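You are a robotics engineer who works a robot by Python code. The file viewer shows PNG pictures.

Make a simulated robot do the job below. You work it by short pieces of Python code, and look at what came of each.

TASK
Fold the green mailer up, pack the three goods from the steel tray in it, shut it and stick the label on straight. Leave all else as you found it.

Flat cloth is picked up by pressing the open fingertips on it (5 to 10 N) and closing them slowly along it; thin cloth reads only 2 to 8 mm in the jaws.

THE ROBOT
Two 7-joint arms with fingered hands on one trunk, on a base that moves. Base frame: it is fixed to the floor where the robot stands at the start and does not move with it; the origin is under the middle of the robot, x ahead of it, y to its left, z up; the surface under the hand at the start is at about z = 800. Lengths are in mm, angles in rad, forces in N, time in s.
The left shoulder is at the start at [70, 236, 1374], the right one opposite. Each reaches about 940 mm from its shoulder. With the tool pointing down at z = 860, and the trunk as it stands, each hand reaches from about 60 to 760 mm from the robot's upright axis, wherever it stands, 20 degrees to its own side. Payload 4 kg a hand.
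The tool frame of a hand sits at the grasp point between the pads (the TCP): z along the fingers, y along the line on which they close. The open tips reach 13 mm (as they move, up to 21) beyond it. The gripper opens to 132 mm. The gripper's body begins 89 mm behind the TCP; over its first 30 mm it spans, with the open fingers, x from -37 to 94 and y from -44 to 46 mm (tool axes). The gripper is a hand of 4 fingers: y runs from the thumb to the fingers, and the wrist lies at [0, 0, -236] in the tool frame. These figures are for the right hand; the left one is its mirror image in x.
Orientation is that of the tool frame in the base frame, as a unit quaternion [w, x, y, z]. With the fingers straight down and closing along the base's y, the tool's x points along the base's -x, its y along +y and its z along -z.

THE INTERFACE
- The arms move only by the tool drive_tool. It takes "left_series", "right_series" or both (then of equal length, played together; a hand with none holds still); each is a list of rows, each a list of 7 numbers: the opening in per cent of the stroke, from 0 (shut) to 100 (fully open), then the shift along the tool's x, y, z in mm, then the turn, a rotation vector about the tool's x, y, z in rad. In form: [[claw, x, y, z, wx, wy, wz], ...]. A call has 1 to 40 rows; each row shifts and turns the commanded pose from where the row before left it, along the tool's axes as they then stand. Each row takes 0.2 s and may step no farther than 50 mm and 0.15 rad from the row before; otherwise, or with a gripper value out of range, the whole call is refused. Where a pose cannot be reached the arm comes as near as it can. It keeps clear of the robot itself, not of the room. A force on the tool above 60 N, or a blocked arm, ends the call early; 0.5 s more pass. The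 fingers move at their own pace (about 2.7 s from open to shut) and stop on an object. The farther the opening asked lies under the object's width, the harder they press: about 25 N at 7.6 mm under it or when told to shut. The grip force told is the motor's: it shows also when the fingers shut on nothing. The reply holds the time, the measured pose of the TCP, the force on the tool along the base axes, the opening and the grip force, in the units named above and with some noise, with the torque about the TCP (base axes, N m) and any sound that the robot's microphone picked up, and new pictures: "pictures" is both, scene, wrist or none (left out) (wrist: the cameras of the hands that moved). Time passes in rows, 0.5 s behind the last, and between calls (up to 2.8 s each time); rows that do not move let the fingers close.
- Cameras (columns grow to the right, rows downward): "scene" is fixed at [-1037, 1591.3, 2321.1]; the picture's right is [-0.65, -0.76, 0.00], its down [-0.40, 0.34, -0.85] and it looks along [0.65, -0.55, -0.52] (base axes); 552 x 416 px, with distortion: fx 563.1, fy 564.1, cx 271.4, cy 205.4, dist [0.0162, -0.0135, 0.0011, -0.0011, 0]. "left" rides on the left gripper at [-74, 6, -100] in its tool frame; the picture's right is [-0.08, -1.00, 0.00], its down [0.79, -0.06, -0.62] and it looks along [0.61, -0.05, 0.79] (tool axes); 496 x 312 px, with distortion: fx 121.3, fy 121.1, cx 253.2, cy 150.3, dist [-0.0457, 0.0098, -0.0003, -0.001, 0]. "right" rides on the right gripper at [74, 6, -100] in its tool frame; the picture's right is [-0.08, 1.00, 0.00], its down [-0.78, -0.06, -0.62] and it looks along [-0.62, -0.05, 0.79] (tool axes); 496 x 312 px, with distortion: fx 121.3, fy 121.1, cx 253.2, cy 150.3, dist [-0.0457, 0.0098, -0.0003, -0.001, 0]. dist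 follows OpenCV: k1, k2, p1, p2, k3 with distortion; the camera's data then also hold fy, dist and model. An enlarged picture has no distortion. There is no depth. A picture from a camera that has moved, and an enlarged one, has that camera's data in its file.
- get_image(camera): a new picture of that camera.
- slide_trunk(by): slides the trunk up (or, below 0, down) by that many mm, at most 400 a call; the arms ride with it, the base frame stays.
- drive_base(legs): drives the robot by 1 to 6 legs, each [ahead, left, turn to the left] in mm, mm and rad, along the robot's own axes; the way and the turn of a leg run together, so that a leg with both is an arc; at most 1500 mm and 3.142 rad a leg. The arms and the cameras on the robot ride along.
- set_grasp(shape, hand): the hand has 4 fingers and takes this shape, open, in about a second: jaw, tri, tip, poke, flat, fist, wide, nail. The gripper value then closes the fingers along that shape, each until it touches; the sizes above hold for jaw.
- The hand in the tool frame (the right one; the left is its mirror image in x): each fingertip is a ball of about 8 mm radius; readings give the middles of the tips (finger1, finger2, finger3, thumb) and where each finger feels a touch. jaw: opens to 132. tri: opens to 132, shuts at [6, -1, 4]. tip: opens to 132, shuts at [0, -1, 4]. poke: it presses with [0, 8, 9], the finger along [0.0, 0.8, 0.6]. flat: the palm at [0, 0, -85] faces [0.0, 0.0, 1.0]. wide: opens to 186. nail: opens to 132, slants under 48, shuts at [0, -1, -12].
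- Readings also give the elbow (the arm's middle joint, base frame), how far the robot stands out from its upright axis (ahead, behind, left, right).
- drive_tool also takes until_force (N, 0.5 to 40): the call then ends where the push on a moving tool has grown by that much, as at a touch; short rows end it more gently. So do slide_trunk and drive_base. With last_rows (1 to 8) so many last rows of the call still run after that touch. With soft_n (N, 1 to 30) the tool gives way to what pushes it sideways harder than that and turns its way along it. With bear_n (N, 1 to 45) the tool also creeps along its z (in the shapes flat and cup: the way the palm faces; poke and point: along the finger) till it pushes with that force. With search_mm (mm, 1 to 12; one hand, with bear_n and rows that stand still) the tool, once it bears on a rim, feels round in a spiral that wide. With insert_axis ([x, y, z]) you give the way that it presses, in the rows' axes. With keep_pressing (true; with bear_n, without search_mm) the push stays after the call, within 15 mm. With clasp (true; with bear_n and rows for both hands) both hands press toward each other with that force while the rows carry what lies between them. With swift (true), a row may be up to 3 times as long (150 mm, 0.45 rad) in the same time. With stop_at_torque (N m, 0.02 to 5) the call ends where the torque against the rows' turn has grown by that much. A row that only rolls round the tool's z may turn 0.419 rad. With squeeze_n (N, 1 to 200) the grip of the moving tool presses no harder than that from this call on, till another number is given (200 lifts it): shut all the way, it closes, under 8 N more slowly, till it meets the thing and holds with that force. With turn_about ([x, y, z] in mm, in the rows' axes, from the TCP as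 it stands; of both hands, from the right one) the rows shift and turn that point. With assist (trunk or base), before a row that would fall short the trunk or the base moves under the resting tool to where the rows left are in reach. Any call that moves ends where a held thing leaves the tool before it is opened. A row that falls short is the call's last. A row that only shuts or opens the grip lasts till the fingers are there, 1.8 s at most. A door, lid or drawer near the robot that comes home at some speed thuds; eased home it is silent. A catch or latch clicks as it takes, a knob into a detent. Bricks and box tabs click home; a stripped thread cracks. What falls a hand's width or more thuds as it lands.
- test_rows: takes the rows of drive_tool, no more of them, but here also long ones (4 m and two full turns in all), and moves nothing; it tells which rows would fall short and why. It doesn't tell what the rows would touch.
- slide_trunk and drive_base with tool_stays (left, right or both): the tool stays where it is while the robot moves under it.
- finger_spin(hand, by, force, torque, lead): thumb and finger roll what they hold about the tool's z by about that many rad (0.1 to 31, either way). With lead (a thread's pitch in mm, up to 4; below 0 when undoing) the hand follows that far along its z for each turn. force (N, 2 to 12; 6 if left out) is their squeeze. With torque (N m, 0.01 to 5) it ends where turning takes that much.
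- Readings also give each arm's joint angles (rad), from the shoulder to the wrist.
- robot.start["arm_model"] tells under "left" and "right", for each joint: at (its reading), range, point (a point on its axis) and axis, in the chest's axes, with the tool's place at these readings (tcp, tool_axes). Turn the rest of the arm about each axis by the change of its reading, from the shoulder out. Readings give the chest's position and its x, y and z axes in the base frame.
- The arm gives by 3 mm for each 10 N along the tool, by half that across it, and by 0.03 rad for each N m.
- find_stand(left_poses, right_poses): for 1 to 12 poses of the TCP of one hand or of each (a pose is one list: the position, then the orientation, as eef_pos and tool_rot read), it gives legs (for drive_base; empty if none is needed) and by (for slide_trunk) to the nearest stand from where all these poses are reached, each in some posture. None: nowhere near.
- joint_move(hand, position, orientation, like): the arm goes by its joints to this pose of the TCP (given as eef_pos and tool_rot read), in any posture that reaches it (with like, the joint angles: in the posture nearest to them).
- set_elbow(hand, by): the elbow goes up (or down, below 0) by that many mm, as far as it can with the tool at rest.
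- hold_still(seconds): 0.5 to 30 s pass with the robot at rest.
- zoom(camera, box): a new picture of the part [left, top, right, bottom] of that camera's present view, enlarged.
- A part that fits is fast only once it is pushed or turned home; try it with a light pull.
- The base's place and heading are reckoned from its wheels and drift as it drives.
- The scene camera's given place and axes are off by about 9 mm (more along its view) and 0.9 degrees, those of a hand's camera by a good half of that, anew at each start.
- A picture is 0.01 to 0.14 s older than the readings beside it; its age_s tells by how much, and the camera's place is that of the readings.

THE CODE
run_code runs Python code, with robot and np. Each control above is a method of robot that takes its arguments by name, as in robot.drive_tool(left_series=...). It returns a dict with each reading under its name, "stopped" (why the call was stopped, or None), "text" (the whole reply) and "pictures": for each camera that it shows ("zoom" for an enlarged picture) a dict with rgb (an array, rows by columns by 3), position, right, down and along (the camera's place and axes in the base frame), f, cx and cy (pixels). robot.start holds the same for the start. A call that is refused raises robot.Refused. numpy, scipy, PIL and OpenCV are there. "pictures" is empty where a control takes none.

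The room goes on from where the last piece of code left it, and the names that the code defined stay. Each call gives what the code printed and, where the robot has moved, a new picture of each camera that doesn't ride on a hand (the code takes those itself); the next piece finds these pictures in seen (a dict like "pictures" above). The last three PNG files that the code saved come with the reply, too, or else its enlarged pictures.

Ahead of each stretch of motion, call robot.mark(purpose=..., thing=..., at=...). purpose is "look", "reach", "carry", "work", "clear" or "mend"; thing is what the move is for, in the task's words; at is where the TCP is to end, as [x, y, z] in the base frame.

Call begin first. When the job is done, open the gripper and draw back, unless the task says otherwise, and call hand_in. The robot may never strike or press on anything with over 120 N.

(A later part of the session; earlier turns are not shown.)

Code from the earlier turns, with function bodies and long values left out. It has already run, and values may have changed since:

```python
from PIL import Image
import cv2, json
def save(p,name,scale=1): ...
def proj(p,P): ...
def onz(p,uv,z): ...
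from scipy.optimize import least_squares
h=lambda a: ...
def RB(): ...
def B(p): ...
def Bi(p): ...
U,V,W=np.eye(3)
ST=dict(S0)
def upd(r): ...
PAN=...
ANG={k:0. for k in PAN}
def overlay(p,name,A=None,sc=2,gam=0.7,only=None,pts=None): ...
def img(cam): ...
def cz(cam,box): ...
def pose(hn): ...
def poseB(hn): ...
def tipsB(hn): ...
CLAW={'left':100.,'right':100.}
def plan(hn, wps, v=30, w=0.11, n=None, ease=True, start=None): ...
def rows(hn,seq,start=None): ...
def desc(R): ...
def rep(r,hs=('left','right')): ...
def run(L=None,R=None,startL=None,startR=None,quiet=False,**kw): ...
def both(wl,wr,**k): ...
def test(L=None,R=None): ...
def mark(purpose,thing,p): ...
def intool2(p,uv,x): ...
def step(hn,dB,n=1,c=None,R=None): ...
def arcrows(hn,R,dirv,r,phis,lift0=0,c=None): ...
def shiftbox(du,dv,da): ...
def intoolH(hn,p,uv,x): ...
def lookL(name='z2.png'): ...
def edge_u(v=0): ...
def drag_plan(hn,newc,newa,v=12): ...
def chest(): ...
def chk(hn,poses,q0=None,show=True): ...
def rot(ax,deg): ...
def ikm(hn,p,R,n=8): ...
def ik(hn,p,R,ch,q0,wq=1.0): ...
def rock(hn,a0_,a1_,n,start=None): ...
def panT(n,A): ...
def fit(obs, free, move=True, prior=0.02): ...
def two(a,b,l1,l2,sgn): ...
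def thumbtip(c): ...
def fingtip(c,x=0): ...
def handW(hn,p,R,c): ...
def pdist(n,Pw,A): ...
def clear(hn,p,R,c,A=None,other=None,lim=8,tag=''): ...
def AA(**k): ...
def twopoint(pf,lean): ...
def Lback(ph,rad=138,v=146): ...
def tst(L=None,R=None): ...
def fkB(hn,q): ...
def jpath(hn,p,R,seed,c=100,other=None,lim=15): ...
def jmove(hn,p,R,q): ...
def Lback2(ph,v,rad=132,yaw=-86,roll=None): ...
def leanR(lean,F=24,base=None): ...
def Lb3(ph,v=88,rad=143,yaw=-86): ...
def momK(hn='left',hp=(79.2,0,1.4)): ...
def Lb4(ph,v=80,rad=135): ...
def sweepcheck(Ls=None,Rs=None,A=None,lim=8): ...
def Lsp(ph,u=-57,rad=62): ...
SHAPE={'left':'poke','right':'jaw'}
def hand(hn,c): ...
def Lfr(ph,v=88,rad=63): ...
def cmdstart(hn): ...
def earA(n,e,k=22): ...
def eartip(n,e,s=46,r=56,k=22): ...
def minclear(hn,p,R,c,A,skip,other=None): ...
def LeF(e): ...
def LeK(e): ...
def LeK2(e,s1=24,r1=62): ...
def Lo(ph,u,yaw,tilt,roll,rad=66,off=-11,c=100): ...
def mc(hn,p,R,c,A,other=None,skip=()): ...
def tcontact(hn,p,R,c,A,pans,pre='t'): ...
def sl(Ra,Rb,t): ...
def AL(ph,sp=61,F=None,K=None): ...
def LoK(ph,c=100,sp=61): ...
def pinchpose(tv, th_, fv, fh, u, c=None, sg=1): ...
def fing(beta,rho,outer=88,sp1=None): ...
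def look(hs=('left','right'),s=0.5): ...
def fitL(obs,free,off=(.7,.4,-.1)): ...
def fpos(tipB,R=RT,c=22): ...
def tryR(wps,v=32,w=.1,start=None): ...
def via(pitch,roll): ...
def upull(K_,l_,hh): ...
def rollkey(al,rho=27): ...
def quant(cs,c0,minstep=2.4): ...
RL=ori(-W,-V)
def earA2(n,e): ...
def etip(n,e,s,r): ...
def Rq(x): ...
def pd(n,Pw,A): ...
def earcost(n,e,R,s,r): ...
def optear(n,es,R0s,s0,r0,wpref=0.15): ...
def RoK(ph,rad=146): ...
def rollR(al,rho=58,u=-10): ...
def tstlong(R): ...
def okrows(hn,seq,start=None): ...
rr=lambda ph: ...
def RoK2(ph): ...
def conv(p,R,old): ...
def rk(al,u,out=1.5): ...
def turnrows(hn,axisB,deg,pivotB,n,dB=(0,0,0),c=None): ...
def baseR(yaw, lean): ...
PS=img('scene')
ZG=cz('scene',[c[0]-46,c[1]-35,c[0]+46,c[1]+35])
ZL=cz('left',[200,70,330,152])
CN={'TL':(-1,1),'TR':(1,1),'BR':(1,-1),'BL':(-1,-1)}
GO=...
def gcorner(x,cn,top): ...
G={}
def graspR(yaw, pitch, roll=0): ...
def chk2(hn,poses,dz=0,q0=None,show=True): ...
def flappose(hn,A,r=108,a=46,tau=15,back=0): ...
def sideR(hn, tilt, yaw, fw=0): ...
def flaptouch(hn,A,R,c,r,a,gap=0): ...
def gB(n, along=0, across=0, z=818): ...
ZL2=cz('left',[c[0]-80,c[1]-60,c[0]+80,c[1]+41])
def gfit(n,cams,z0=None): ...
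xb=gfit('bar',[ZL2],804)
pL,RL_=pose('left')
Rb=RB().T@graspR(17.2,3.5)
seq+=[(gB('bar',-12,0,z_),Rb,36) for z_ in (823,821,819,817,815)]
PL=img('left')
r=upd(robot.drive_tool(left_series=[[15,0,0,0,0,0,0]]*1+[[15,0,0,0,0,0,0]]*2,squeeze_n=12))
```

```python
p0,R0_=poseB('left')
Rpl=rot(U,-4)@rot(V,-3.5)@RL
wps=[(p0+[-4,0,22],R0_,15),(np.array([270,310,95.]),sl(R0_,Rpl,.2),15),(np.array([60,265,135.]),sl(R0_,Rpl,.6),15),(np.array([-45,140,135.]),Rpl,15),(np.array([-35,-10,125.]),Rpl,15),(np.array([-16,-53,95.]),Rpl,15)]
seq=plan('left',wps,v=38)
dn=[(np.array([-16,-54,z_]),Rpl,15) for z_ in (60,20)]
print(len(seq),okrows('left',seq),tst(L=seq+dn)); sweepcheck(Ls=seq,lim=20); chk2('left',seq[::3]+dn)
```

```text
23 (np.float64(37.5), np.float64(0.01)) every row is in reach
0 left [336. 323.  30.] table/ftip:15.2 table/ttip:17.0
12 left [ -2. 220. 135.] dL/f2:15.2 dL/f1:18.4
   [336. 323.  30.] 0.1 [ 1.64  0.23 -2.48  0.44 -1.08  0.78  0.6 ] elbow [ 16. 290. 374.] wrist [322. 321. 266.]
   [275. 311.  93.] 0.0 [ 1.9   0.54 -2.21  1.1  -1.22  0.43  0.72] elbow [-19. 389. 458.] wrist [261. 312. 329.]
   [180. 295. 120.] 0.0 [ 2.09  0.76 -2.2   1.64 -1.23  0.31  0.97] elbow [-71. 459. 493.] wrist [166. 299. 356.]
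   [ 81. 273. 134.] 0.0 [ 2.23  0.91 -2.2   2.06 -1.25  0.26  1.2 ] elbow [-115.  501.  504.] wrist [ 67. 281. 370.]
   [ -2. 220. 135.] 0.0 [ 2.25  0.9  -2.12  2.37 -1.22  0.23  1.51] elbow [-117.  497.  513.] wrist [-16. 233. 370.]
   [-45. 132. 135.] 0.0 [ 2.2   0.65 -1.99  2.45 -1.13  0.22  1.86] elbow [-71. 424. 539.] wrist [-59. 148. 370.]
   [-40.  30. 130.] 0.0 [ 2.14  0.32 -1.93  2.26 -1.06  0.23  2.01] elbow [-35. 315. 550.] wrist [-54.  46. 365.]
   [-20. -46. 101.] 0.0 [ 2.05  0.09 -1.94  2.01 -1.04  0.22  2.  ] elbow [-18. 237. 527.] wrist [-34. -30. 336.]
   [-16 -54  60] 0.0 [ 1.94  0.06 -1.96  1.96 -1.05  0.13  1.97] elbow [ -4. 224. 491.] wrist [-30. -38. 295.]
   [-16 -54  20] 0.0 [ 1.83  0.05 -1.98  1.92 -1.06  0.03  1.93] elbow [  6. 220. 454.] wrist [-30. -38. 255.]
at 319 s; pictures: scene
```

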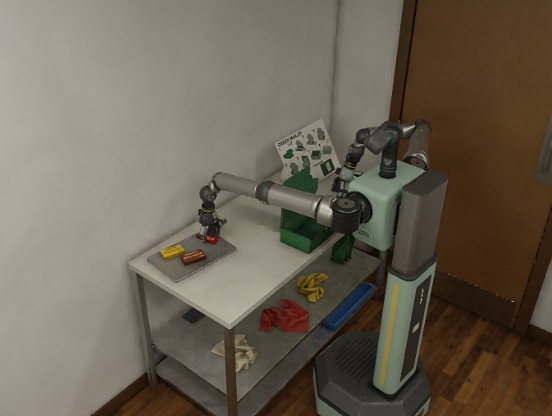

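```python
Rv=rot(U,-2)@RL
wps=[(p0+[-4,0,22],R0_,15),(np.array([270,310,90.]),sl(R0_,Rv,.2),15),(np.array([50,270,130.]),sl(R0_,Rv,.8),15),(np.array([-45,165,130.]),Rv,15),(np.array([-38,0,122.]),Rpl,15),(np.array([-16,-52,95.]),Rpl,15)]
seq=plan('left',wps,v=38)
barpts=np.array([[x_,y_,z_] for x_ in (-41,12,65) for y_ in (-17,17) for z_ in (2,15)])
print(min(min(pdist(k,p_+barpts@R_.T,ANG).min() for k in PAN) for p_,R_,_ in seq))
print(len(seq),okrows('left',seq),tst(L=seq+dn))
mark('carry','date bar',[-16,-54,18])
r=run(L=seq); PL=img('left'); overlay(PL,'a.png',only=['base','iR','iL','F','K','sR','sL']); print(ST['left_grip_force'])
```

```text
21.68061610991663
23 (np.float64(38.2), np.float64(0.014)) every row is in reach
t 324.4 stopped None
  left [-15.4 -55.2  96.6] z[ 0.06 -0.07 -1.  ] y[ 0.01 -1.    0.07] F [-0.3 -1.  -0.4] T [ 0.02  0.04 -0.01] open 30.9 q [ 2.    0.09 -1.9   1.99 -1.1   0.2   1.99]
  right [   3.6 -234.3  116.6] z[ 0.19  0.28 -0.94] y[-0.82  0.57  0.  ] F [0.3 0.3 0.5] T [ 0.02 -0.02 -0.02] open 78.7 q [ 1.94  1.19 -1.87  2.29 -1.17  0.11  0.08]
   left_touch : [[-22.1, 17.6, 5.1], [-0.7, 16.2, 4.8], [23.9, 16.9, 4.5], [0.3, -16.9, 2.5]]
   left joints allow a turn about the tool's z of : [5.236, -1.047]
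12.2
at 324 s; pictures: scene, a.png
```

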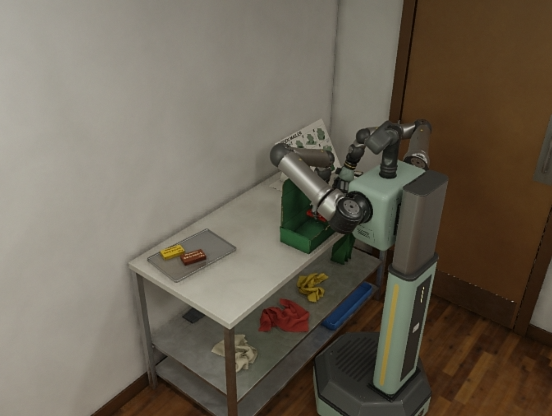

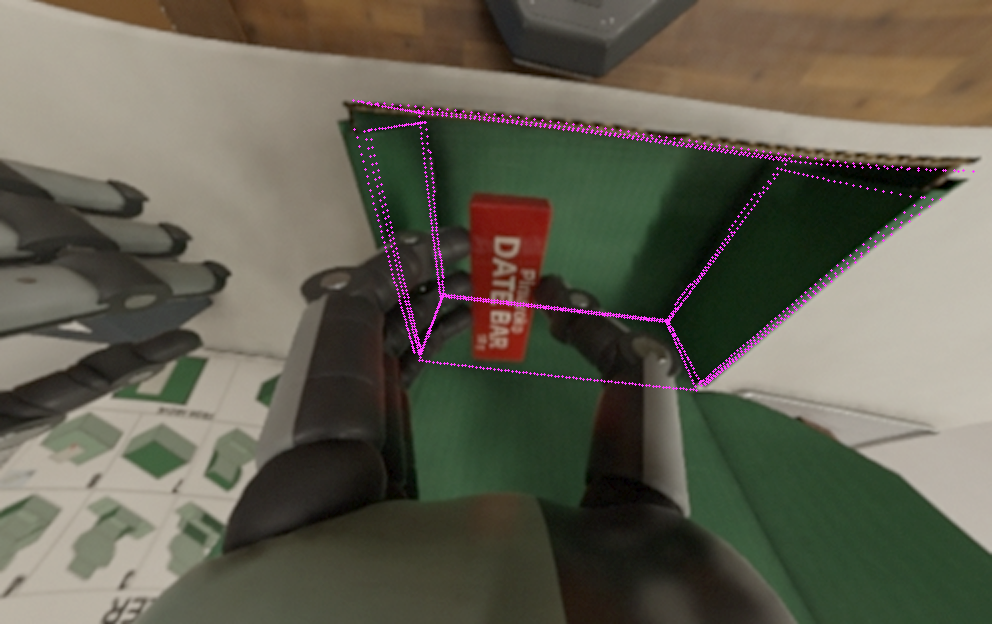

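```python
seq=plan('left',[(np.array([-14,-54,27.]),Rpl,15)],v=22)
r=run(L=seq,quiet=True); print(r['stopped'],poseB('left')[0],ST['left_wrist_force'])
r=run(L=[(np.array([-14,-54,z_]),Rpl,15) for z_ in (23,20,18,16,14)],until_force=2.5); print(r.get('left_touch'))
PL=img('left'); overlay(PL,'a.png',only=['base','iR','iL','F','K','sR','sL'])
```

```text
None [-11.28 -53.97  27.3 ] [0.0, -0.6, -0.2]
t 327.9 stopped stopped in row 5 (left hand): the force on the tool changed by as much as was asked; the commanded pose now lies on the row's line, as far along as the tool got
  left [-15.7 -53.   18.6] z[ 0.06 -0.07 -1.  ] y[ 0.   -1.    0.07] F [ 0.  -0.8 -0.6] T [-0.01 -0.01 -0.04] open 31.0 q [ 1.86  0.04 -2.01  1.93 -1.03  0.04  1.95]
  right [   3.9 -234.3  116.5] z[ 0.19  0.28 -0.94] y[-0.82  0.57  0.  ] F [-0.1 -0.7  0. ] T [0.02 0.02 0.  ] open 78.7 q [ 1.94  1.19 -1.86  2.29 -1.18  0.11  0.08]
   left_touch : [[-23.3, 16.6, 4.8], [0.9, 16.4, 4.8], [23.0, 16.9, 4.2], [0.6, -17.5, 2.7]]
   left joints allow a turn about the tool's z of : [4.189, -1.047]
   stopped in row 5 (left hand) : the force on the tool changed by as much as was asked; the commanded pose now lies on the row's line, as far along as the tool got
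[[-23.3, 16.6, 4.8], [0.9, 16.4, 4.8], [23.0, 16.9, 4.2], [0.6, -17.5, 2.7]]
at 328 s; pictures: scene, a.png
```

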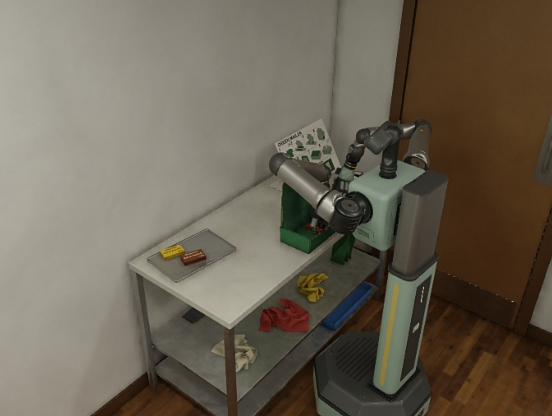

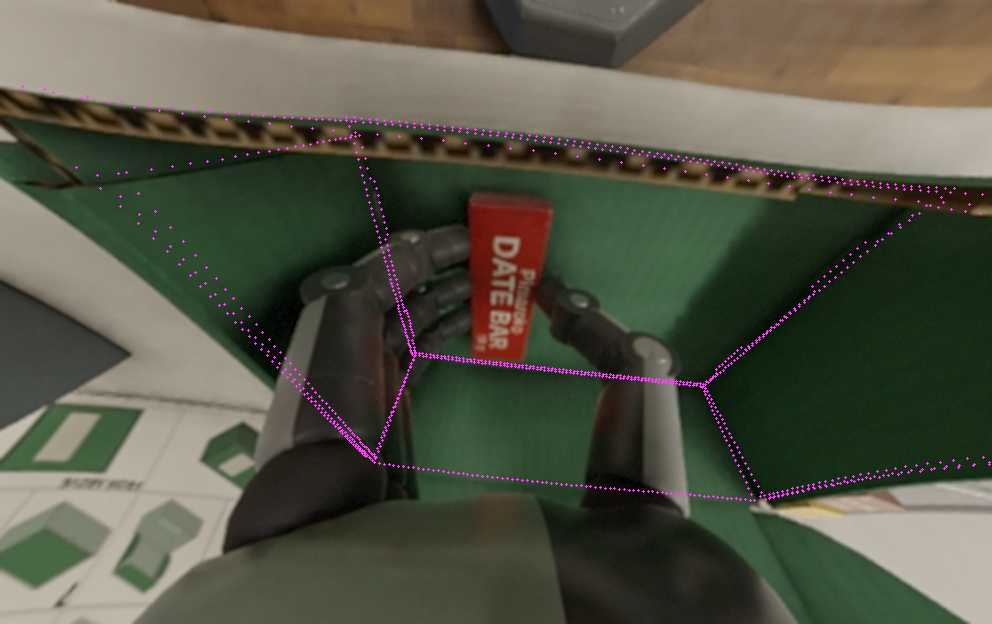

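```python
G['paste']=np.array([695.7,587.4,np.radians(-101.1),98.5,57,17.7,805.5]); G['sugar']=np.array([786,637,np.radians(-98.1),93.5,53,17,805.5])
p0,R0_=poseB('left')
mark('clear','date bar',[-25,-35,110])
s1=[(p0+[0,0,1],R0_,33)]+plan('left',[(p0+[0,3,35],R0_,33),(np.array([-28,-25,108.]),R0_,33)],v=30,start=(p0+[0,0,1],R0_),ease=False)
s1=[(a,b,33) for a,b,_ in s1]
Rp_=RB().T@graspR(-11.1,3.5); pp=gB('paste',0,0,822)
CLAW['left']=33
wps=[(np.array([-42,40,130.]),Rv,40),(np.array([-40,180,130.]),Rv,60),(np.array([90,330,125.]),sl(Rv,Rp_,.55),80),(pp+[-18,-12,62],Rp_,90),(pp+[0,0,22],Rp_,90),(pp+[0,0,3],Rp_,90)]
s2=plan('left',wps,v=38,start=s1[-1][:2]); cs=quant([s_[2] for s_ in s2],33); s2=[(a,b,c) for (a,b,_),c in zip(s2,cs)]
print(len(s1),len(s2),okrows('left',s1+s2),tst(L=s1+s2)); sweepcheck(Ls=s1+s2,lim=8); print([np.round(a[0]) for a in s2[-6:]])
```

```text
6 23 (np.float64(37.3), np.float64(0.037)) every row is in reach
0 left [-16. -53.  20.] base/ttip:1.4 base/ftip:4.1 iR/f2:7.5 table/ttip:4.2 table/ftip:6.9
1 left [-16. -53.  28.] iR/f2:7.9
[array([228., 429., 103.]), array([253., 445.,  94.]), array([273., 458.,  83.]), array([289., 469.,  56.]), array([292., 471.,  34.]), array([292., 471.,  24.])]
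at 328 s; pictures: scene
```

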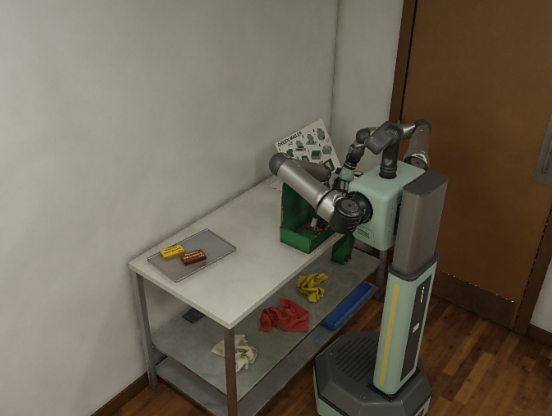

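```python
r=run(L=s1,quiet=True); print(r['stopped']); PLb=img('left')
mark('reach','date paste',pp)
s2=plan('left',wps[:-1]+[(pp+[0,0,1.5],Rp_,90)],v=38); cs=quant([s_[2] for s_ in s2],33); s2=[(a,b,c) for (a,b,_),c in zip(s2,cs)]
r=run(L=s2); print(pose('left')[0]); PL=img('left'); save(PL,'b.png',2); overlay(PLb,'a.png',only=['base'])
```

```text
None
t 335.5 stopped None
  left [292.9 470.8  18.8] z[ 0.06 -0.03 -1.  ] y[-0.38 -0.92  0.  ] F [-0.2  0.  -1. ] T [ 0.01 -0.01 -0.03] open 119.4 q [ 1.67  0.56 -2.34  0.58 -1.12  0.64 -0.15]
  right [   4.1 -233.8  116.7] z[ 0.19  0.28 -0.94] y[-0.82  0.58  0.  ] F [ 0.3  0.5 -0.6] T [-0.03  0.01 -0.02] open 78.7 q [ 1.94  1.2  -1.87  2.29 -1.17  0.11  0.08]
   left joints allow a turn about the tool's z of : [2.967, -3.316]
[696.9 587.8 819.7]
at 336 s; pictures: scene, b.png, a.png
```

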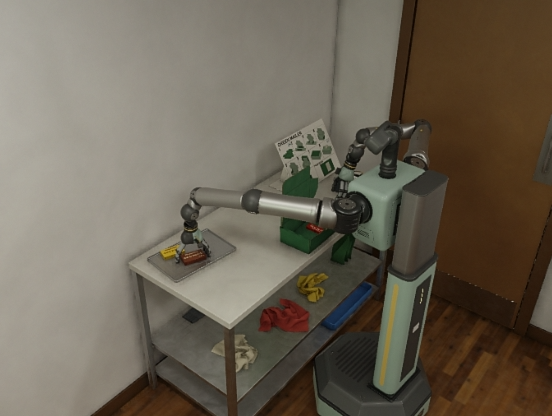

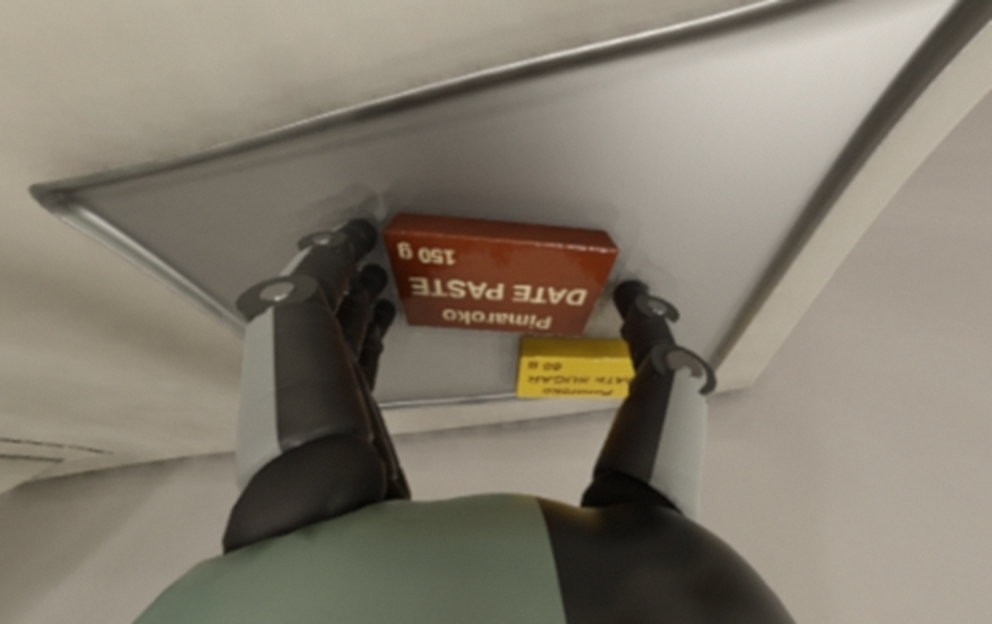

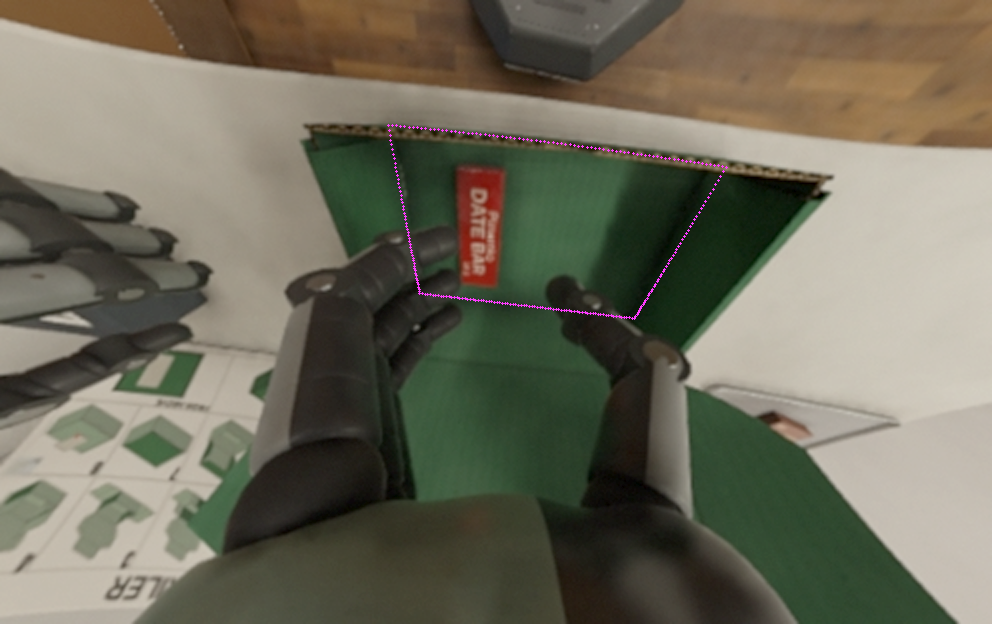

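```python
print('bar',[Bi(onz(PLb,h(a),800.9+15.8)).round() for a in [(457,170),(505,171),(497,287),(462,284)]])
r=upd(robot.drive_tool(left_series=[[62,0,0,-1,0,0,0]]+[[62,0,0,0,0,0,0]]*2,squeeze_n=14)); CLAW['left']=62; rep(r,['left']); print(ST['left_grip_force'],ST['left_fingertips'])
c=proj(PL,B(gB('sugar',0,0,815)))[0]; ZL3=cz('left',[c[0]-50,c[1]-31,c[0]+50,c[1]+32]); save(ZL3,'b.png',2)
```

```text
bar [array([-57., -71.,  16.]), array([-60., -36.,  16.]), array([ 47., -35.,  16.]), array([ 49., -71.,  16.])]
t 337.1 stopped None
  left [292.6 471.8  19.6] z[ 0.06 -0.02 -1.  ] y[-0.38 -0.92 -0.  ] F [-0.8 -0.4 -0.1] T [ 0.05 -0.01 -0.01] open 93.3 q [ 1.67  0.57 -2.33  0.59 -1.12  0.63 -0.15]
   left_mean force : [-0.23, -0.05, -0.17]
   left_touch : [[-22.7, 47.4, 4.6], [0.3, 47.2, 4.4], [23.1, 47.6, 5.0], [0.2, -53.5, 1.2]]
   right_mean force : [0.2, -0.17, 0.03]
   left joints allow a turn about the tool's z of : [2.967, -3.316]
14.3 [[-22.6, 52.6, 5.3], [0.0, 53.0, 5.5], [23.3, 53.3, 4.3], [0.1, -58.3, 4.0]]
at 337 s; pictures: scene, b.png
```

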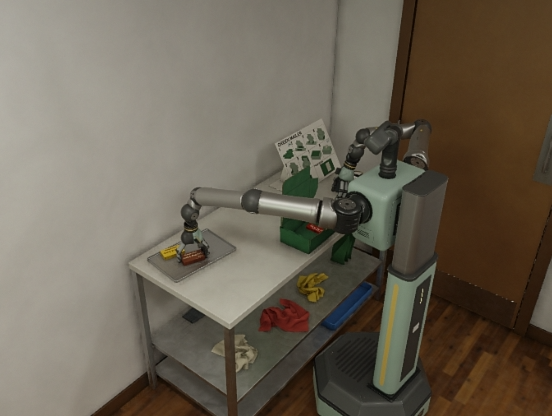

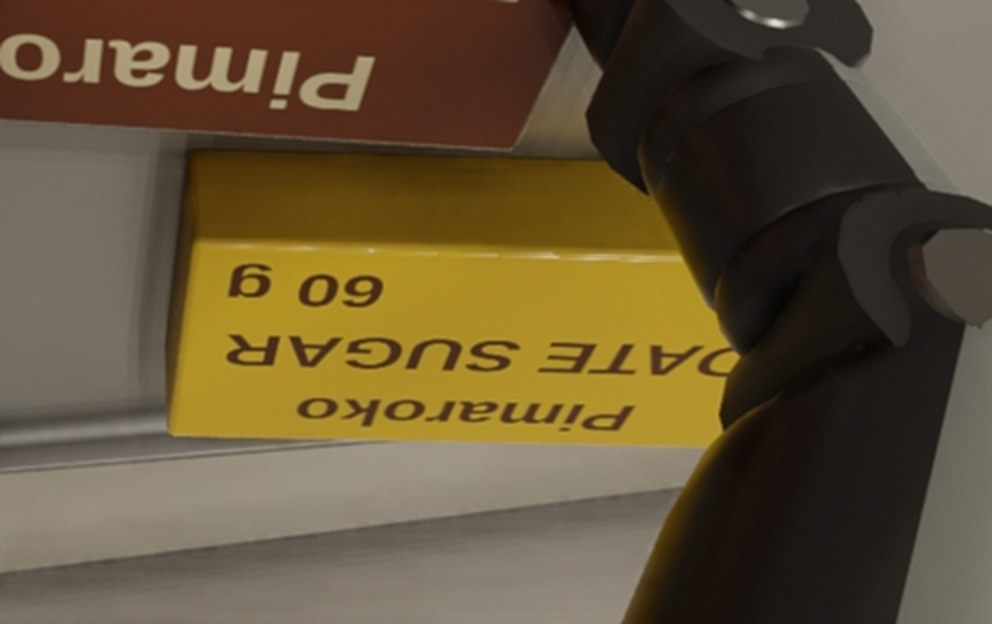

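```python
GO['sugar']+=[(ZL3,'BR',1,(193,241)),(ZL3,'TR',1,(170,435)),(ZL3,'BR',0,(190,150))]
gfit('sugar',[ZL,ZL3]); gfit('sugar',[ZG,ZL,ZL3],805.5)
p0,R0_=poseB('left'); Rpp=rot(V,-3.5)@RL
wps=[(p0+[-2,-1,22],R0_,62),(np.array([220,425,90.]),sl(R0_,Rv,.2),62),(np.array([45,300,130.]),sl(R0_,Rv,.75),62),(np.array([-42,170,132.]),Rv,62),(np.array([-36,50,118.]),Rpp,62),(np.array([-30,36,70.]),Rpp,62),(np.array([-30,36,29.]),Rpp,62)]
seq=plan('left',wps,v=36)
ptp=np.array([[x_,y_-3,z_] for x_ in (-29,0,29) for y_ in (-50,-25,0,25,50) for z_ in (-3,15)])
print([round(min(pdist(k,p_+ptp@R_.T,ANG).min() for k in PAN)) for p_,R_,_ in seq])
print(len(seq),okrows('left',seq),tst(L=seq)); sweepcheck(Ls=[(a,b,73) for a,b,_ in seq],lim=12)
```

```text
sugar 2 [782.7 634.   -1.7  92.4  52.   16.6 810.8] -98.2 1.4
sugar 3 [785.9 636.4  -1.7  94.3  52.5  18.3 805.5] -97.8 2.5
[352, 343, 317, 283, 253, 224, 196, 169, 143, 119, 96, 72, 48, 38, 49, 38, 35, 32, 27, 24, 24, 24, 19, 9]
24 (np.float64(37.7), np.float64(0.032)) every row is in reach
21 left [-30.  36.  60.] iL/t1:11.3
22 left [-30.  36.  38.] iL/t1:11.3
23 left [-30.  36.  29.] base/ftip:11.3 sL/t2:11.5 iL/t2:10.2 iL/t1:11.3
at 337 s; pictures: scene
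```

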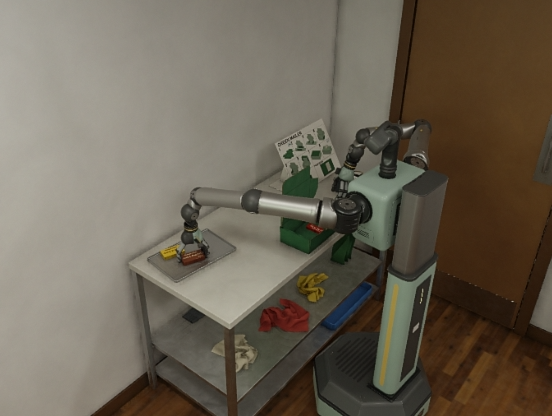

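```python
wps=wps[:4]+[(np.array([-36,55,128.]),Rpp,62),(np.array([-31,35,98.]),Rpp,62),(np.array([-30,35.5,29.]),Rpp,62)]
seq=plan('left',wps,v=34); print(len(seq),okrows('left',seq))
mark('carry','date paste',[-30,36,18])
r=run(L=seq,quiet=True); print(r['stopped'],poseB('left')[0],ST['left_wrist_force'])
if not r['stopped']:
    r=run(L=[(np.array([-30,35.5,z_]),Rpp,62) for z_ in (24,21,19,17,15)],until_force=2.5); print(r.get('left_touch'))
PL=img('left'); overlay(PL,'a.png',only=['base','iR','iL','F','K','sR','sL'])
```

```text
26 (np.float64(34.4), np.float64(0.03))
None [-31.95  35.69  32.4 ] [0.2, 0.0, -1.6]
t 345.1 stopped stopped in row 5 (left hand): the force on the tool changed by as much as was asked; the commanded pose now lies on the row's line, as far along as the tool got
  left [-29.1  36.6  18.4] z[ 0.06  0.   -1.  ] y[ 0.01 -1.   -0.  ] F [ 0.1  0.4 -0.3] T [-0.05  0.01  0.02] open 92.0 q [ 1.87  0.22 -2.04  2.14 -1.11 -0.02  1.95]
  right [   3.9 -235.9  116.9] z[ 0.19  0.28 -0.94] y[-0.82  0.58  0.  ] F [-0.1 -0.4 -0.3] T [-0.01  0.01 -0.01] open 78.7 q [ 1.94  1.2  -1.86  2.29 -1.18  0.11  0.08]
   left_touch : [[-23.5, 47.4, 5.4], [-0.3, 46.9, 5.3], [22.4, 47.2, 4.9], [-0.4, -52.8, 1.2]]
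   left joints allow a turn about the tool's z of : [5.061, -1.047]
   stopped in row 5 (left hand) : the force on the tool changed by as much as was asked; the commanded pose now lies on the row's line, as far along as the tool got
[[-23.5, 47.4, 5.4], [-0.3, 46.9, 5.3], [22.4, 47.2, 4.9], [-0.4, -52.8, 1.2]]
at 345 s; pictures: scene, a.png
```

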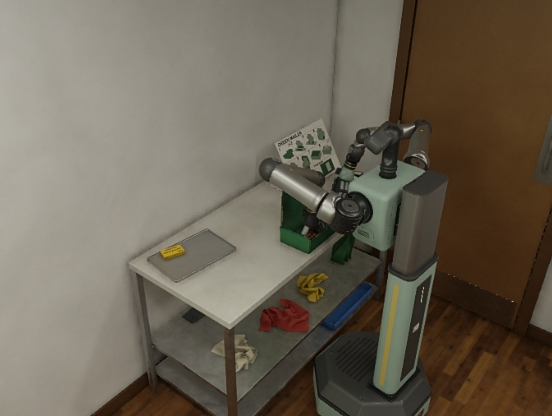

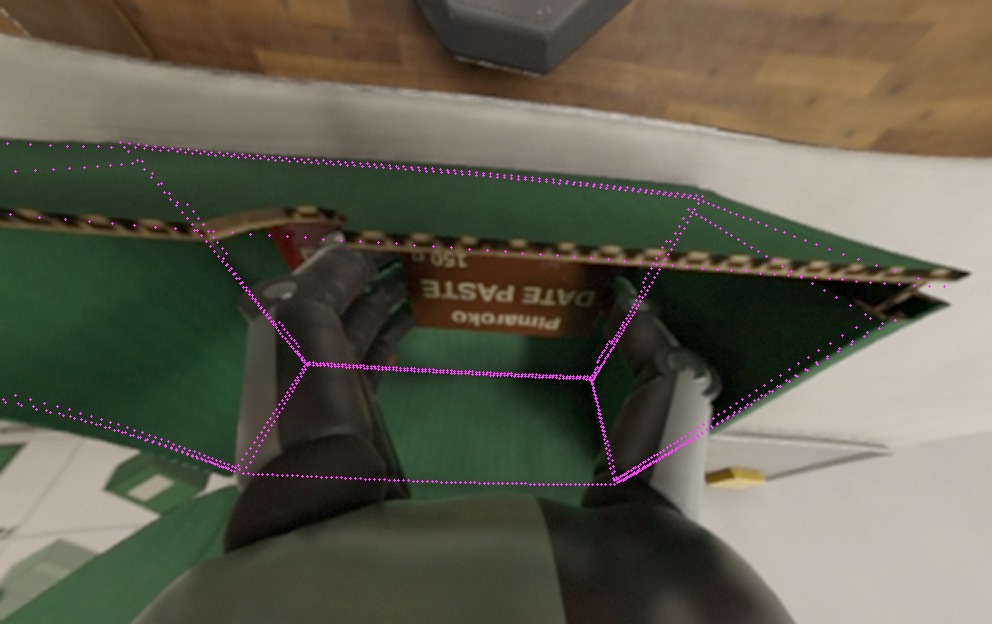

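```python
p0,R0_=poseB('left')
mark('clear','date paste',[-32,38,108])
s1=[(p0+[0,0.5,1],R0_,82)]+plan('left',[(p0+[0,0,35],R0_,82),(np.array([-32,37,108.]),R0_,82)],v=30,start=(p0+[0,0.5,1],R0_),ease=False)
s1=[(a,b,82) for a,b,_ in s1]
G['sugar']=np.array([785.9,636.4,np.radians(-97.9),94,52.7,17.8,805.5])
Rs_=RB().T@graspR(-7.9,25,1); ps_=gB('sugar',0,0,819.5)
CLAW['left']=82
wps=[(np.array([-40,75,135.]),Rv,82),(np.array([-36,200,135.]),Rv,90),(np.array([120,360,130.]),sl(Rv,Rs_,.55),100),(ps_-75*Rs_[:,2],Rs_,100)]
s2=plan('left',wps,v=38,start=s1[-1][:2]); cs=quant([s_[2] for s_ in s2],82); s2=[(a,b,c) for (a,b,_),c in zip(s2,cs)]
print(len(s1),len(s2),okrows('left',s1+s2),tst(L=s1+s2+[(ps_,Rs_,100)])); sweepcheck(Ls=s1+s2,lim=8)
```

```text
6 22 (np.float64(38.5), np.float64(0.046)) every row is in reach
0 left [-29.  37.  19.] base/ftip:1.5 base/ttip:3.7 iL/ttip:5.8 iL/t1:6.2 iL/t0:6.4 table/ftip:4.3 table/ttip:6.5
1 left [-29.  37.  25.] base/ftip:6.8 iL/ttip:6.1 iL/t1:6.5 iL/t0:6.7
2 left [-29.  37.  37.] iL/ttip:6.3 iL/t1:6.6 iL/t0:6.9
3 left [-29.  37.  53.] iL/ttip:6.3 iL/t1:6.7 iL/t0:6.9
4 left [-30.  37.  76.] iL/ttip:6.2 iL/t0:6.8
at 345 s; pictures: scene
```

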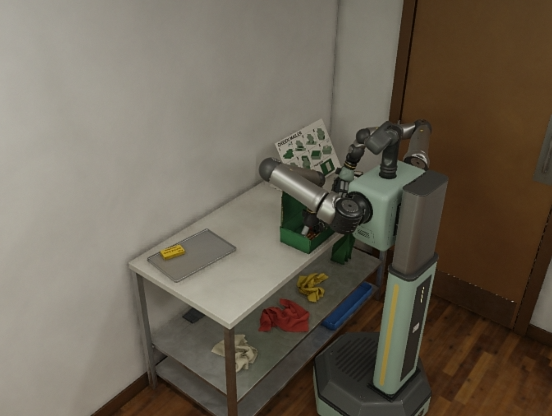

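```python
r=run(L=s1,quiet=True); print(r['stopped']); PLb=img('left')
mark('reach','date sugar',ps_)
s2=plan('left',wps,v=38); cs=quant([s_[2] for s_ in s2],82); s2=[(a,b,c) for (a,b,_),c in zip(s2,cs)]
r=run(L=s2,quiet=True); print(r['stopped'])
r=upd(robot.set_grasp(shape='tip',hand='left')); rep(r,['left']); print(ST['left_fingertips'],pose('left')[0]); CLAW['left']=100
PL=img('left'); save(PL,'b.png',2); overlay(PLb,'a.png',only=['base'])
c=proj(PS,pose('left')[0])[0]; Z=cz('scene',[c[0]-46,c[1]-40,c[0]+46,c[1]+30]); save(Z,'c.png',2)
```

```text
None
None
t 353.3 stopped None
  left [362.  507.1  85.9] z[ 0.4  -0.13 -0.91] y[-0.33 -0.94 -0.01] F [0.9 0.3 0. ] T [ 0.02  0.01 -0.03] open 130.9 q [ 1.75  0.77 -2.17  0.71 -0.87  0.52 -0.09]
[[-23.0, 98.9, -8.9], [-0.2, 74.3, 5.1], [23.1, 98.6, -7.7], [0.5, -76.8, 3.3]] [757.4 637.  886.8]
at 353 s; pictures: scene, b.png, a.png, c.png
```

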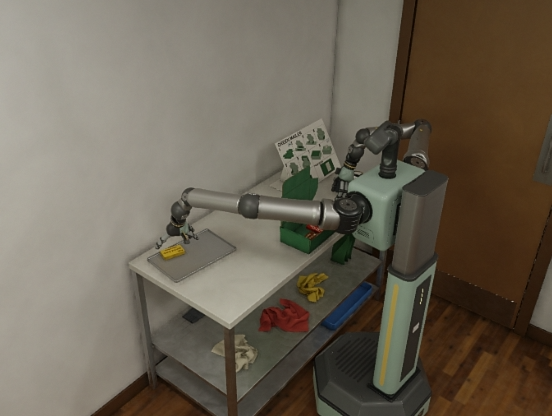

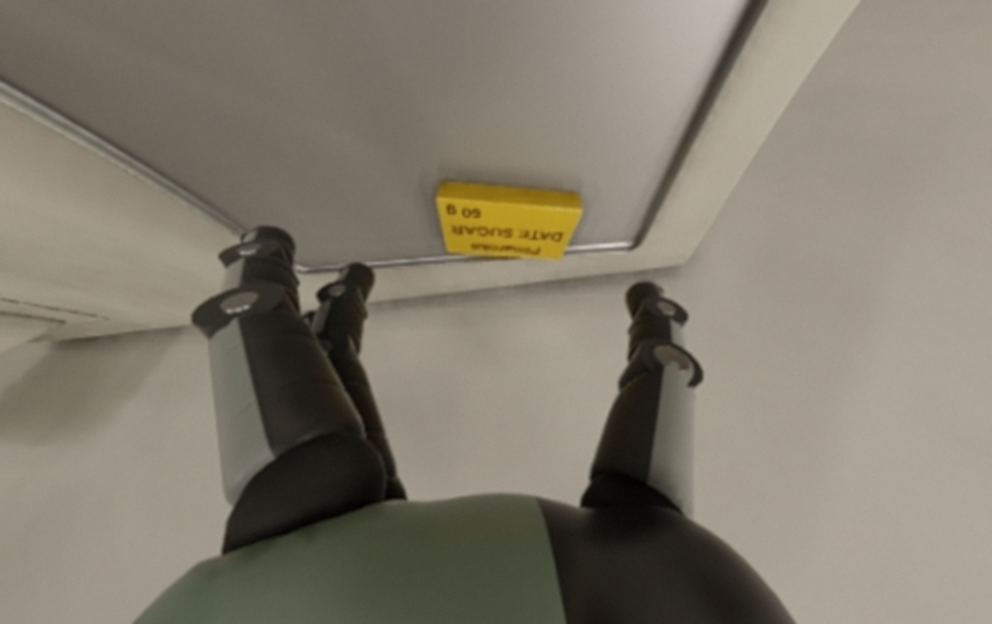

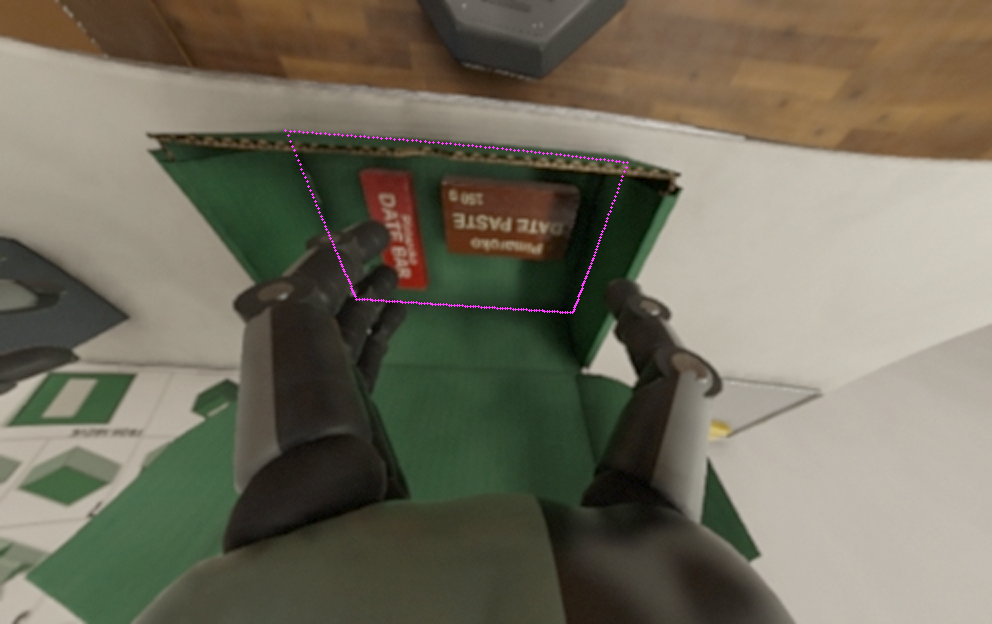

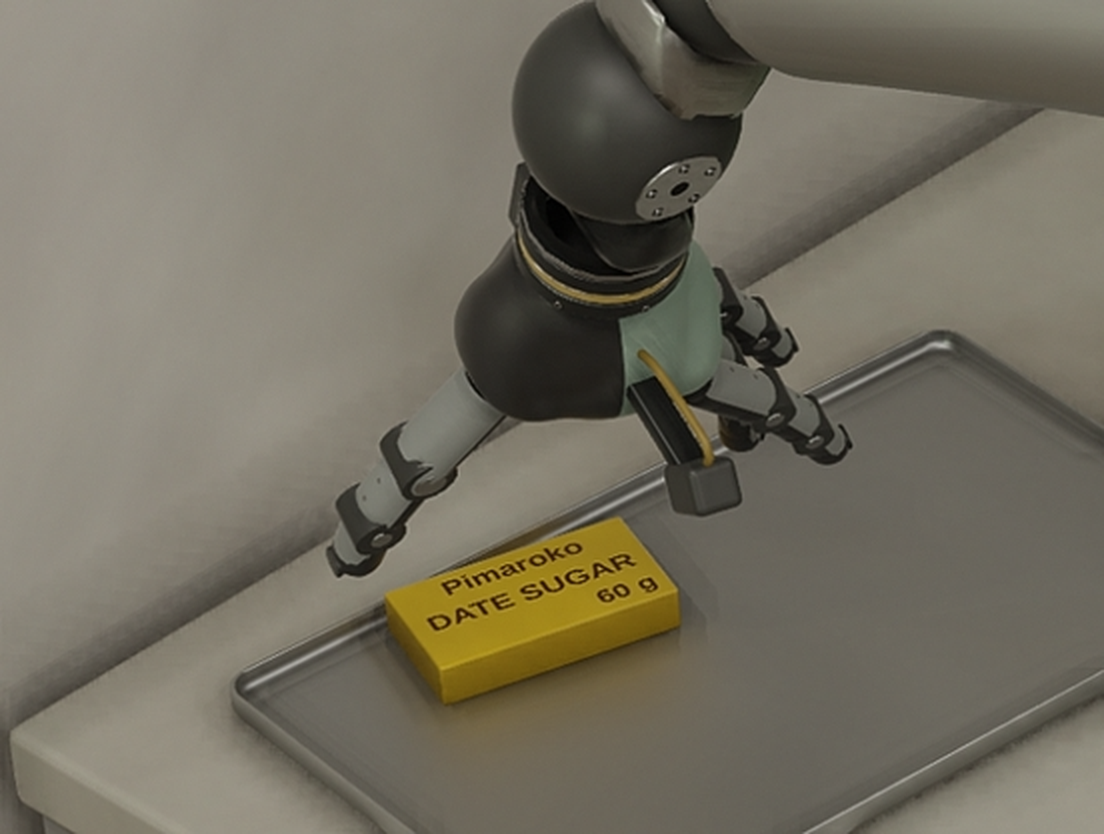

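```python
c=proj(PL,B(gB('sugar',0,0,815)))[0]; ZL4=cz('left',[c[0]-50,c[1]-31,c[0]+50,c[1]+32]); 
im=np.asarray(ZL4['rgb']).astype(np.uint8); im=cv2.resize(im,None,fx=2,fy=2,interpolation=cv2.INTER_CUBIC)
for cn in CN:
    for t in (0,1):
        c_=(proj(ZL4,gcorner(G['sugar'],cn,t))[0]+.5)*2-.5; cv2.circle(im,(int(c_[0]),int(c_[1])),4,(255,0,255),1); print(cn,t,c_.round())
Image.fromarray(im).save('a.png')
print('paste in box',[Bi(onz(PLb,h(a),800.9+20.5)).round() for a in [(441,183),(579,189),(562,261),(446,253)]])
```

```text
TL 0 [745. 399.]
TL 1 [754. 478.]
TR 0 [223. 365.]
TR 1 [210. 445.]
BR 0 [176.  98.]
BR 1 [157. 189.]
BL 0 [848. 150.]
BL 1 [864. 240.]
paste in box [array([-57., -13.,  20.]), array([-61.,  87.,  20.]), array([ 0., 89., 20.]), array([  1., -13.,  20.])]
at 353 s; pictures: a.png
```

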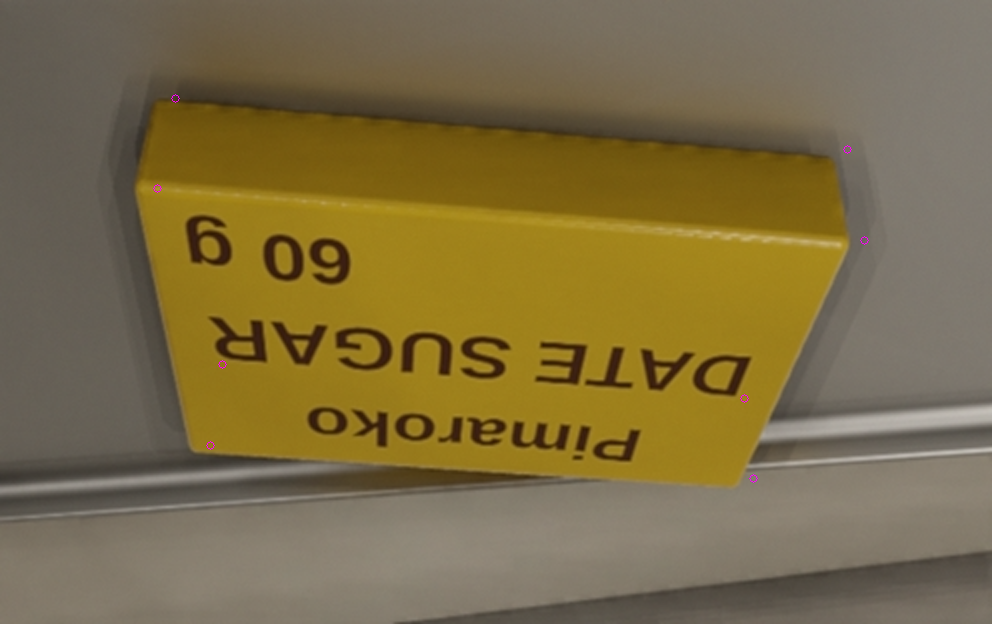

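```python
G['sugar']=np.array([786.3,634,np.radians(-97.9),94.5,53,17.5,805.5])
Rs_=RB().T@graspR(-7.9,25,0.5); ps_=gB('sugar',0,-2,820)
print(B(ps_))
seq=plan('left',[(ps_+[-3,1,9],Rs_,87)],v=20); cs=quant([s_[2] for s_ in seq],100); seq=[(a,b,c) for (a,b,_),c in zip(seq,cs)]
r=run(L=seq,quiet=True); print(r['stopped'],pose('left')[0])
r=run(L=[(ps_+[0,0,z_],Rs_,87) for z_ in (5,2,0)],until_force=2.5); print(pose('left')[0],ST['left_fingertips'])
PL=img('left'); save(PL,'b.png',2)
c=proj(PS,pose('left')[0])[0]; Z=cz('scene',[c[0]-46,c[1]-45,c[0]+46,c[1]+25]); save(Z,'c.png',2)
```

```text
[784.32 634.27 820.  ]
None [782.  633.3 829.2]
t 356.3 stopped None
  left [387.8 499.4  18.5] z[ 0.4  -0.14 -0.91] y[-0.34 -0.94 -0.  ] F [ 0.3  0.3 -0.7] T [-0.01  0.03 -0.02] open 114.4 q [ 1.51  0.56 -2.32  0.3  -0.63  0.78  0.05]
  right [   3.  -234.4  117.2] z[ 0.19  0.28 -0.94] y[-0.82  0.58  0.  ] F [0.5 0.5 0.3] T [-0.03 -0.   -0.02] open 78.7 q [ 1.94  1.2  -1.86  2.29 -1.18  0.11  0.08]
   left joints allow a turn about the tool's z of : [3.316, -2.967]
[784.2 634.6 819.4] [[-22.6, 102.4, -12.8], [0.6, 65.2, 6.5], [23.2, 100.6, -9.8], [0.0, -66.7, 2.5]]
at 356 s; pictures: scene, b.png, c.png
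```

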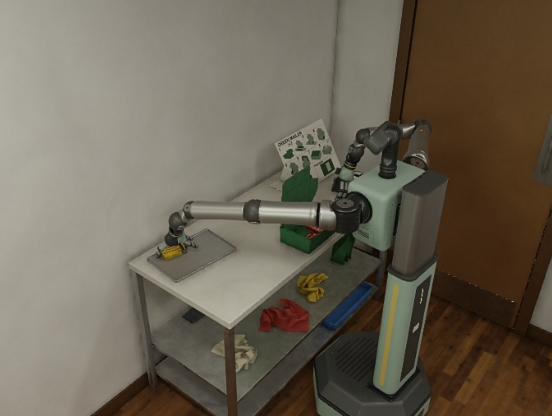

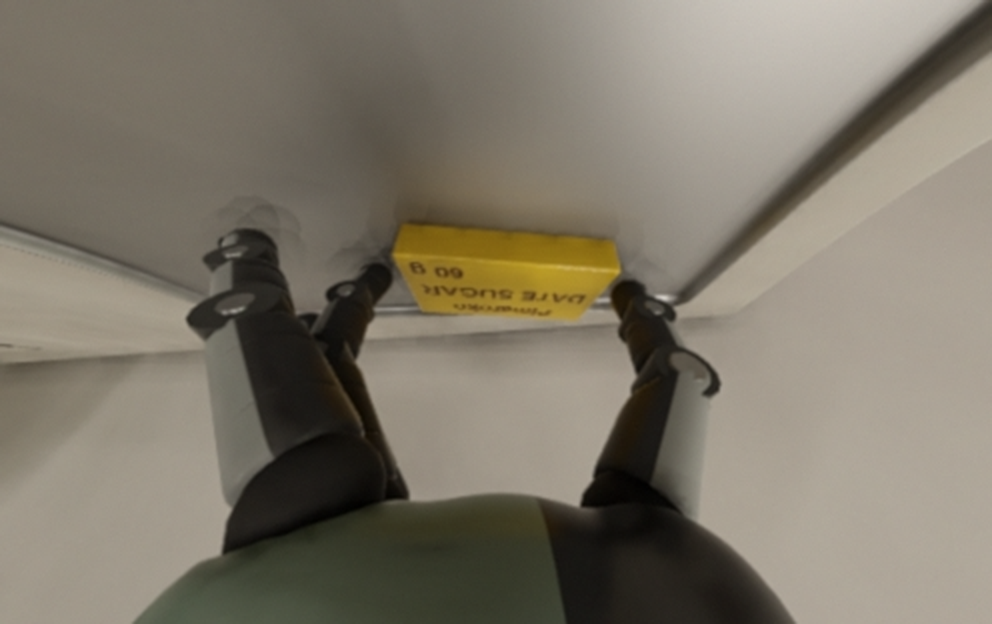

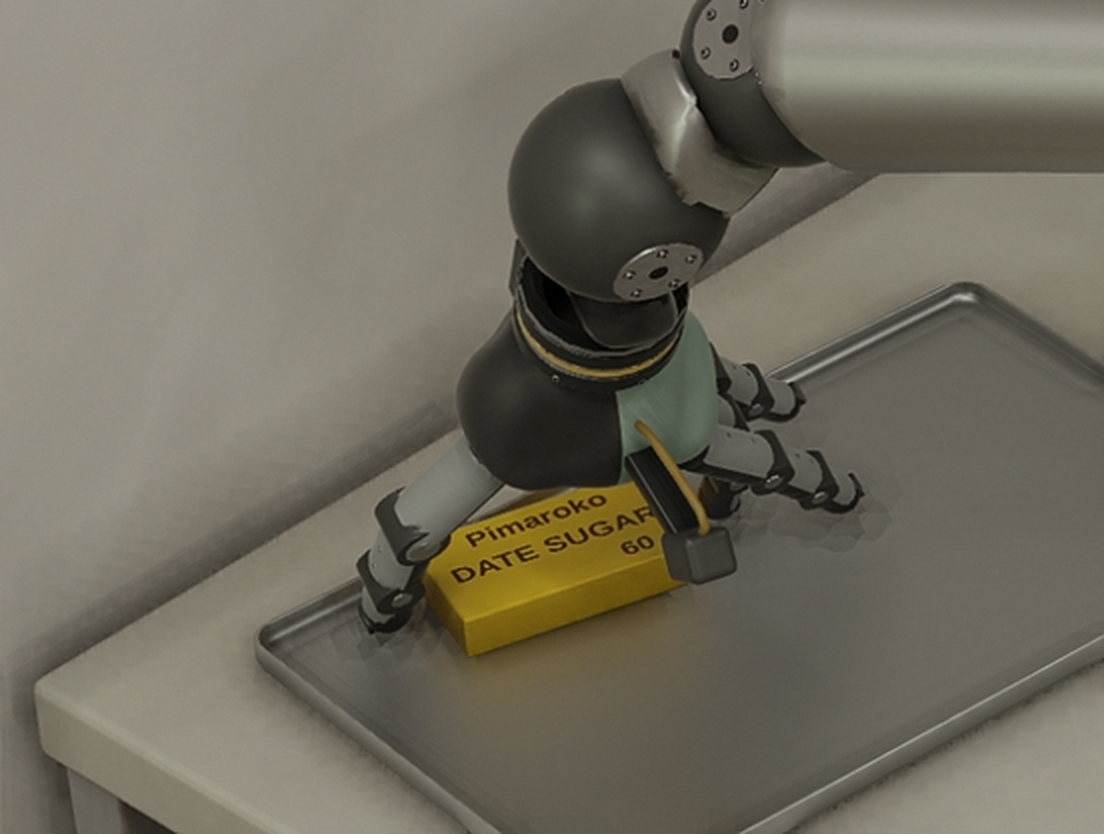

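```python
r=upd(robot.drive_tool(left_series=[[58,0,0,0,0,0,0]]*3,squeeze_n=12)); CLAW['left']=58; rep(r,['left']); print(ST['left_grip_force'],ST['left_fingertips'])
_hand3=hand
def hand(hn,c):
    n,P_,r=_hand3(hn,c)
    if SHAPE[hn]!='tip': return n,P_,r
    keep=[i for i,k in enumerate(n) if not(k.startswith('f') and abs(P_[i][0])>10)]; S=[(n[i],P_[i],r[i]) for i in keep]
    pts=np.array([(102,-13),(86,-33),(62,-58),(24,-95)],float); rs=[8.5,9.5,10.5,11]
    for x in (-23,23):
        for i in range(3):
            for t in (0,.33,.66): S.append(('s%d'%i,[x,*(pts[i]+(pts[i+1]-pts[i])*t)],rs[i]+(rs[i+1]-rs[i])*t+(1.5 if i and t==0 else 0)))
    return [s[0] for s in S],np.array([s[1] for s in S],float),np.array([s[2] for s in S],float)
SHAPE['left']='tip'
p0,R0_=poseB('left'); Rq=rot(U,-1.5)@rot(V,-14)@RL; Rv2=rot(V,-10)@RL
print((Rq@[0,102,-13]).round(1),(Rq@[-23,102,-13]).round(1),(Rq@[0,-57,4]).round(1))
wps=[(p0+[-6,-2,22],R0_,58),(np.array([290,450,90.]),sl(R0_,Rv2,.2),58),(np.array([85,335,130.]),sl(R0_,Rv2,.8),58),(np.array([-15,205,132.]),Rv2,58),(np.array([-8,70,130.]),Rv2,58),(np.array([25,36,100.]),Rq,58),(np.array([32,36,36.]),Rq,58)]
seq=plan('left',wps,v=34)
pts_=np.array([[x_,y_,z_] for x_ in (-27,0,27) for y_ in (-48,-25,0,25,48) for z_ in (-4,15)])@rot(V,25).T
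print([round(min(pdist(k,p_+pts_@R_.T,ANG).min() for k in PAN)) for p_,R_,_ in seq])
print(len(seq),okrows('left',seq),tst(L=seq)); sweepcheck(Ls=[(a,b,71) for a,b,_ in seq],lim=14)
```

```text
t 358.1 stopped None
  left [387.8 499.6  18.3] z[ 0.4  -0.14 -0.91] y[-0.34 -0.94 -0.  ] F [0.3 0.4 0.1] T [-0.01  0.01 -0.01] open 88.5 q [ 1.51  0.56 -2.32  0.3  -0.63  0.78  0.05]
   left_mean force : [0.01, -0.05, 0.1]
   left_touch : [[-25.6, 89.4, 5.1], [0.0, 45.9, 4.0], None, [-0.6, -49.6, 1.8]]
   right_mean force : [-0.02, 0.0, 0.02]
   left joints allow a turn about the tool's z of : [3.316, -2.967]
12.5 [[-23.4, 89.0, -1.0], [-0.2, 50.4, 4.6], [22.9, 89.4, -1.2], [-0.4, -56.0, 3.7]]
[  -3.1 -101.6   15.3] [ -25.5 -101.8    9.7] [ 1.  56.9 -5.4]
[431, 424, 401, 370, 339, 310, 283, 255, 228, 201, 175, 151, 129, 105, 81, 57, 37, 29, 30, 23, 23, 21, 20, 24, 29, 25, 14, 3]
28 (np.float64(34.2), np.float64(0.04)) every row is in reach
15 left [ 19. 274. 131.] dL/s0:0.9 dL/s1:11.9
25 left [30. 36. 70.] iL/t1:13.1 iL/t0:13.6
26 left [32. 36. 46.] sL/t1:13.1 iL/t1:11.7 iL/t0:13.6
27 left [32. 36. 36.] sL/t2:10.7 sL/t1:12.8 iL/t2:9.8 iL/t1:11.2 iL/t0:13.6
at 358 s; pictures: scene
```

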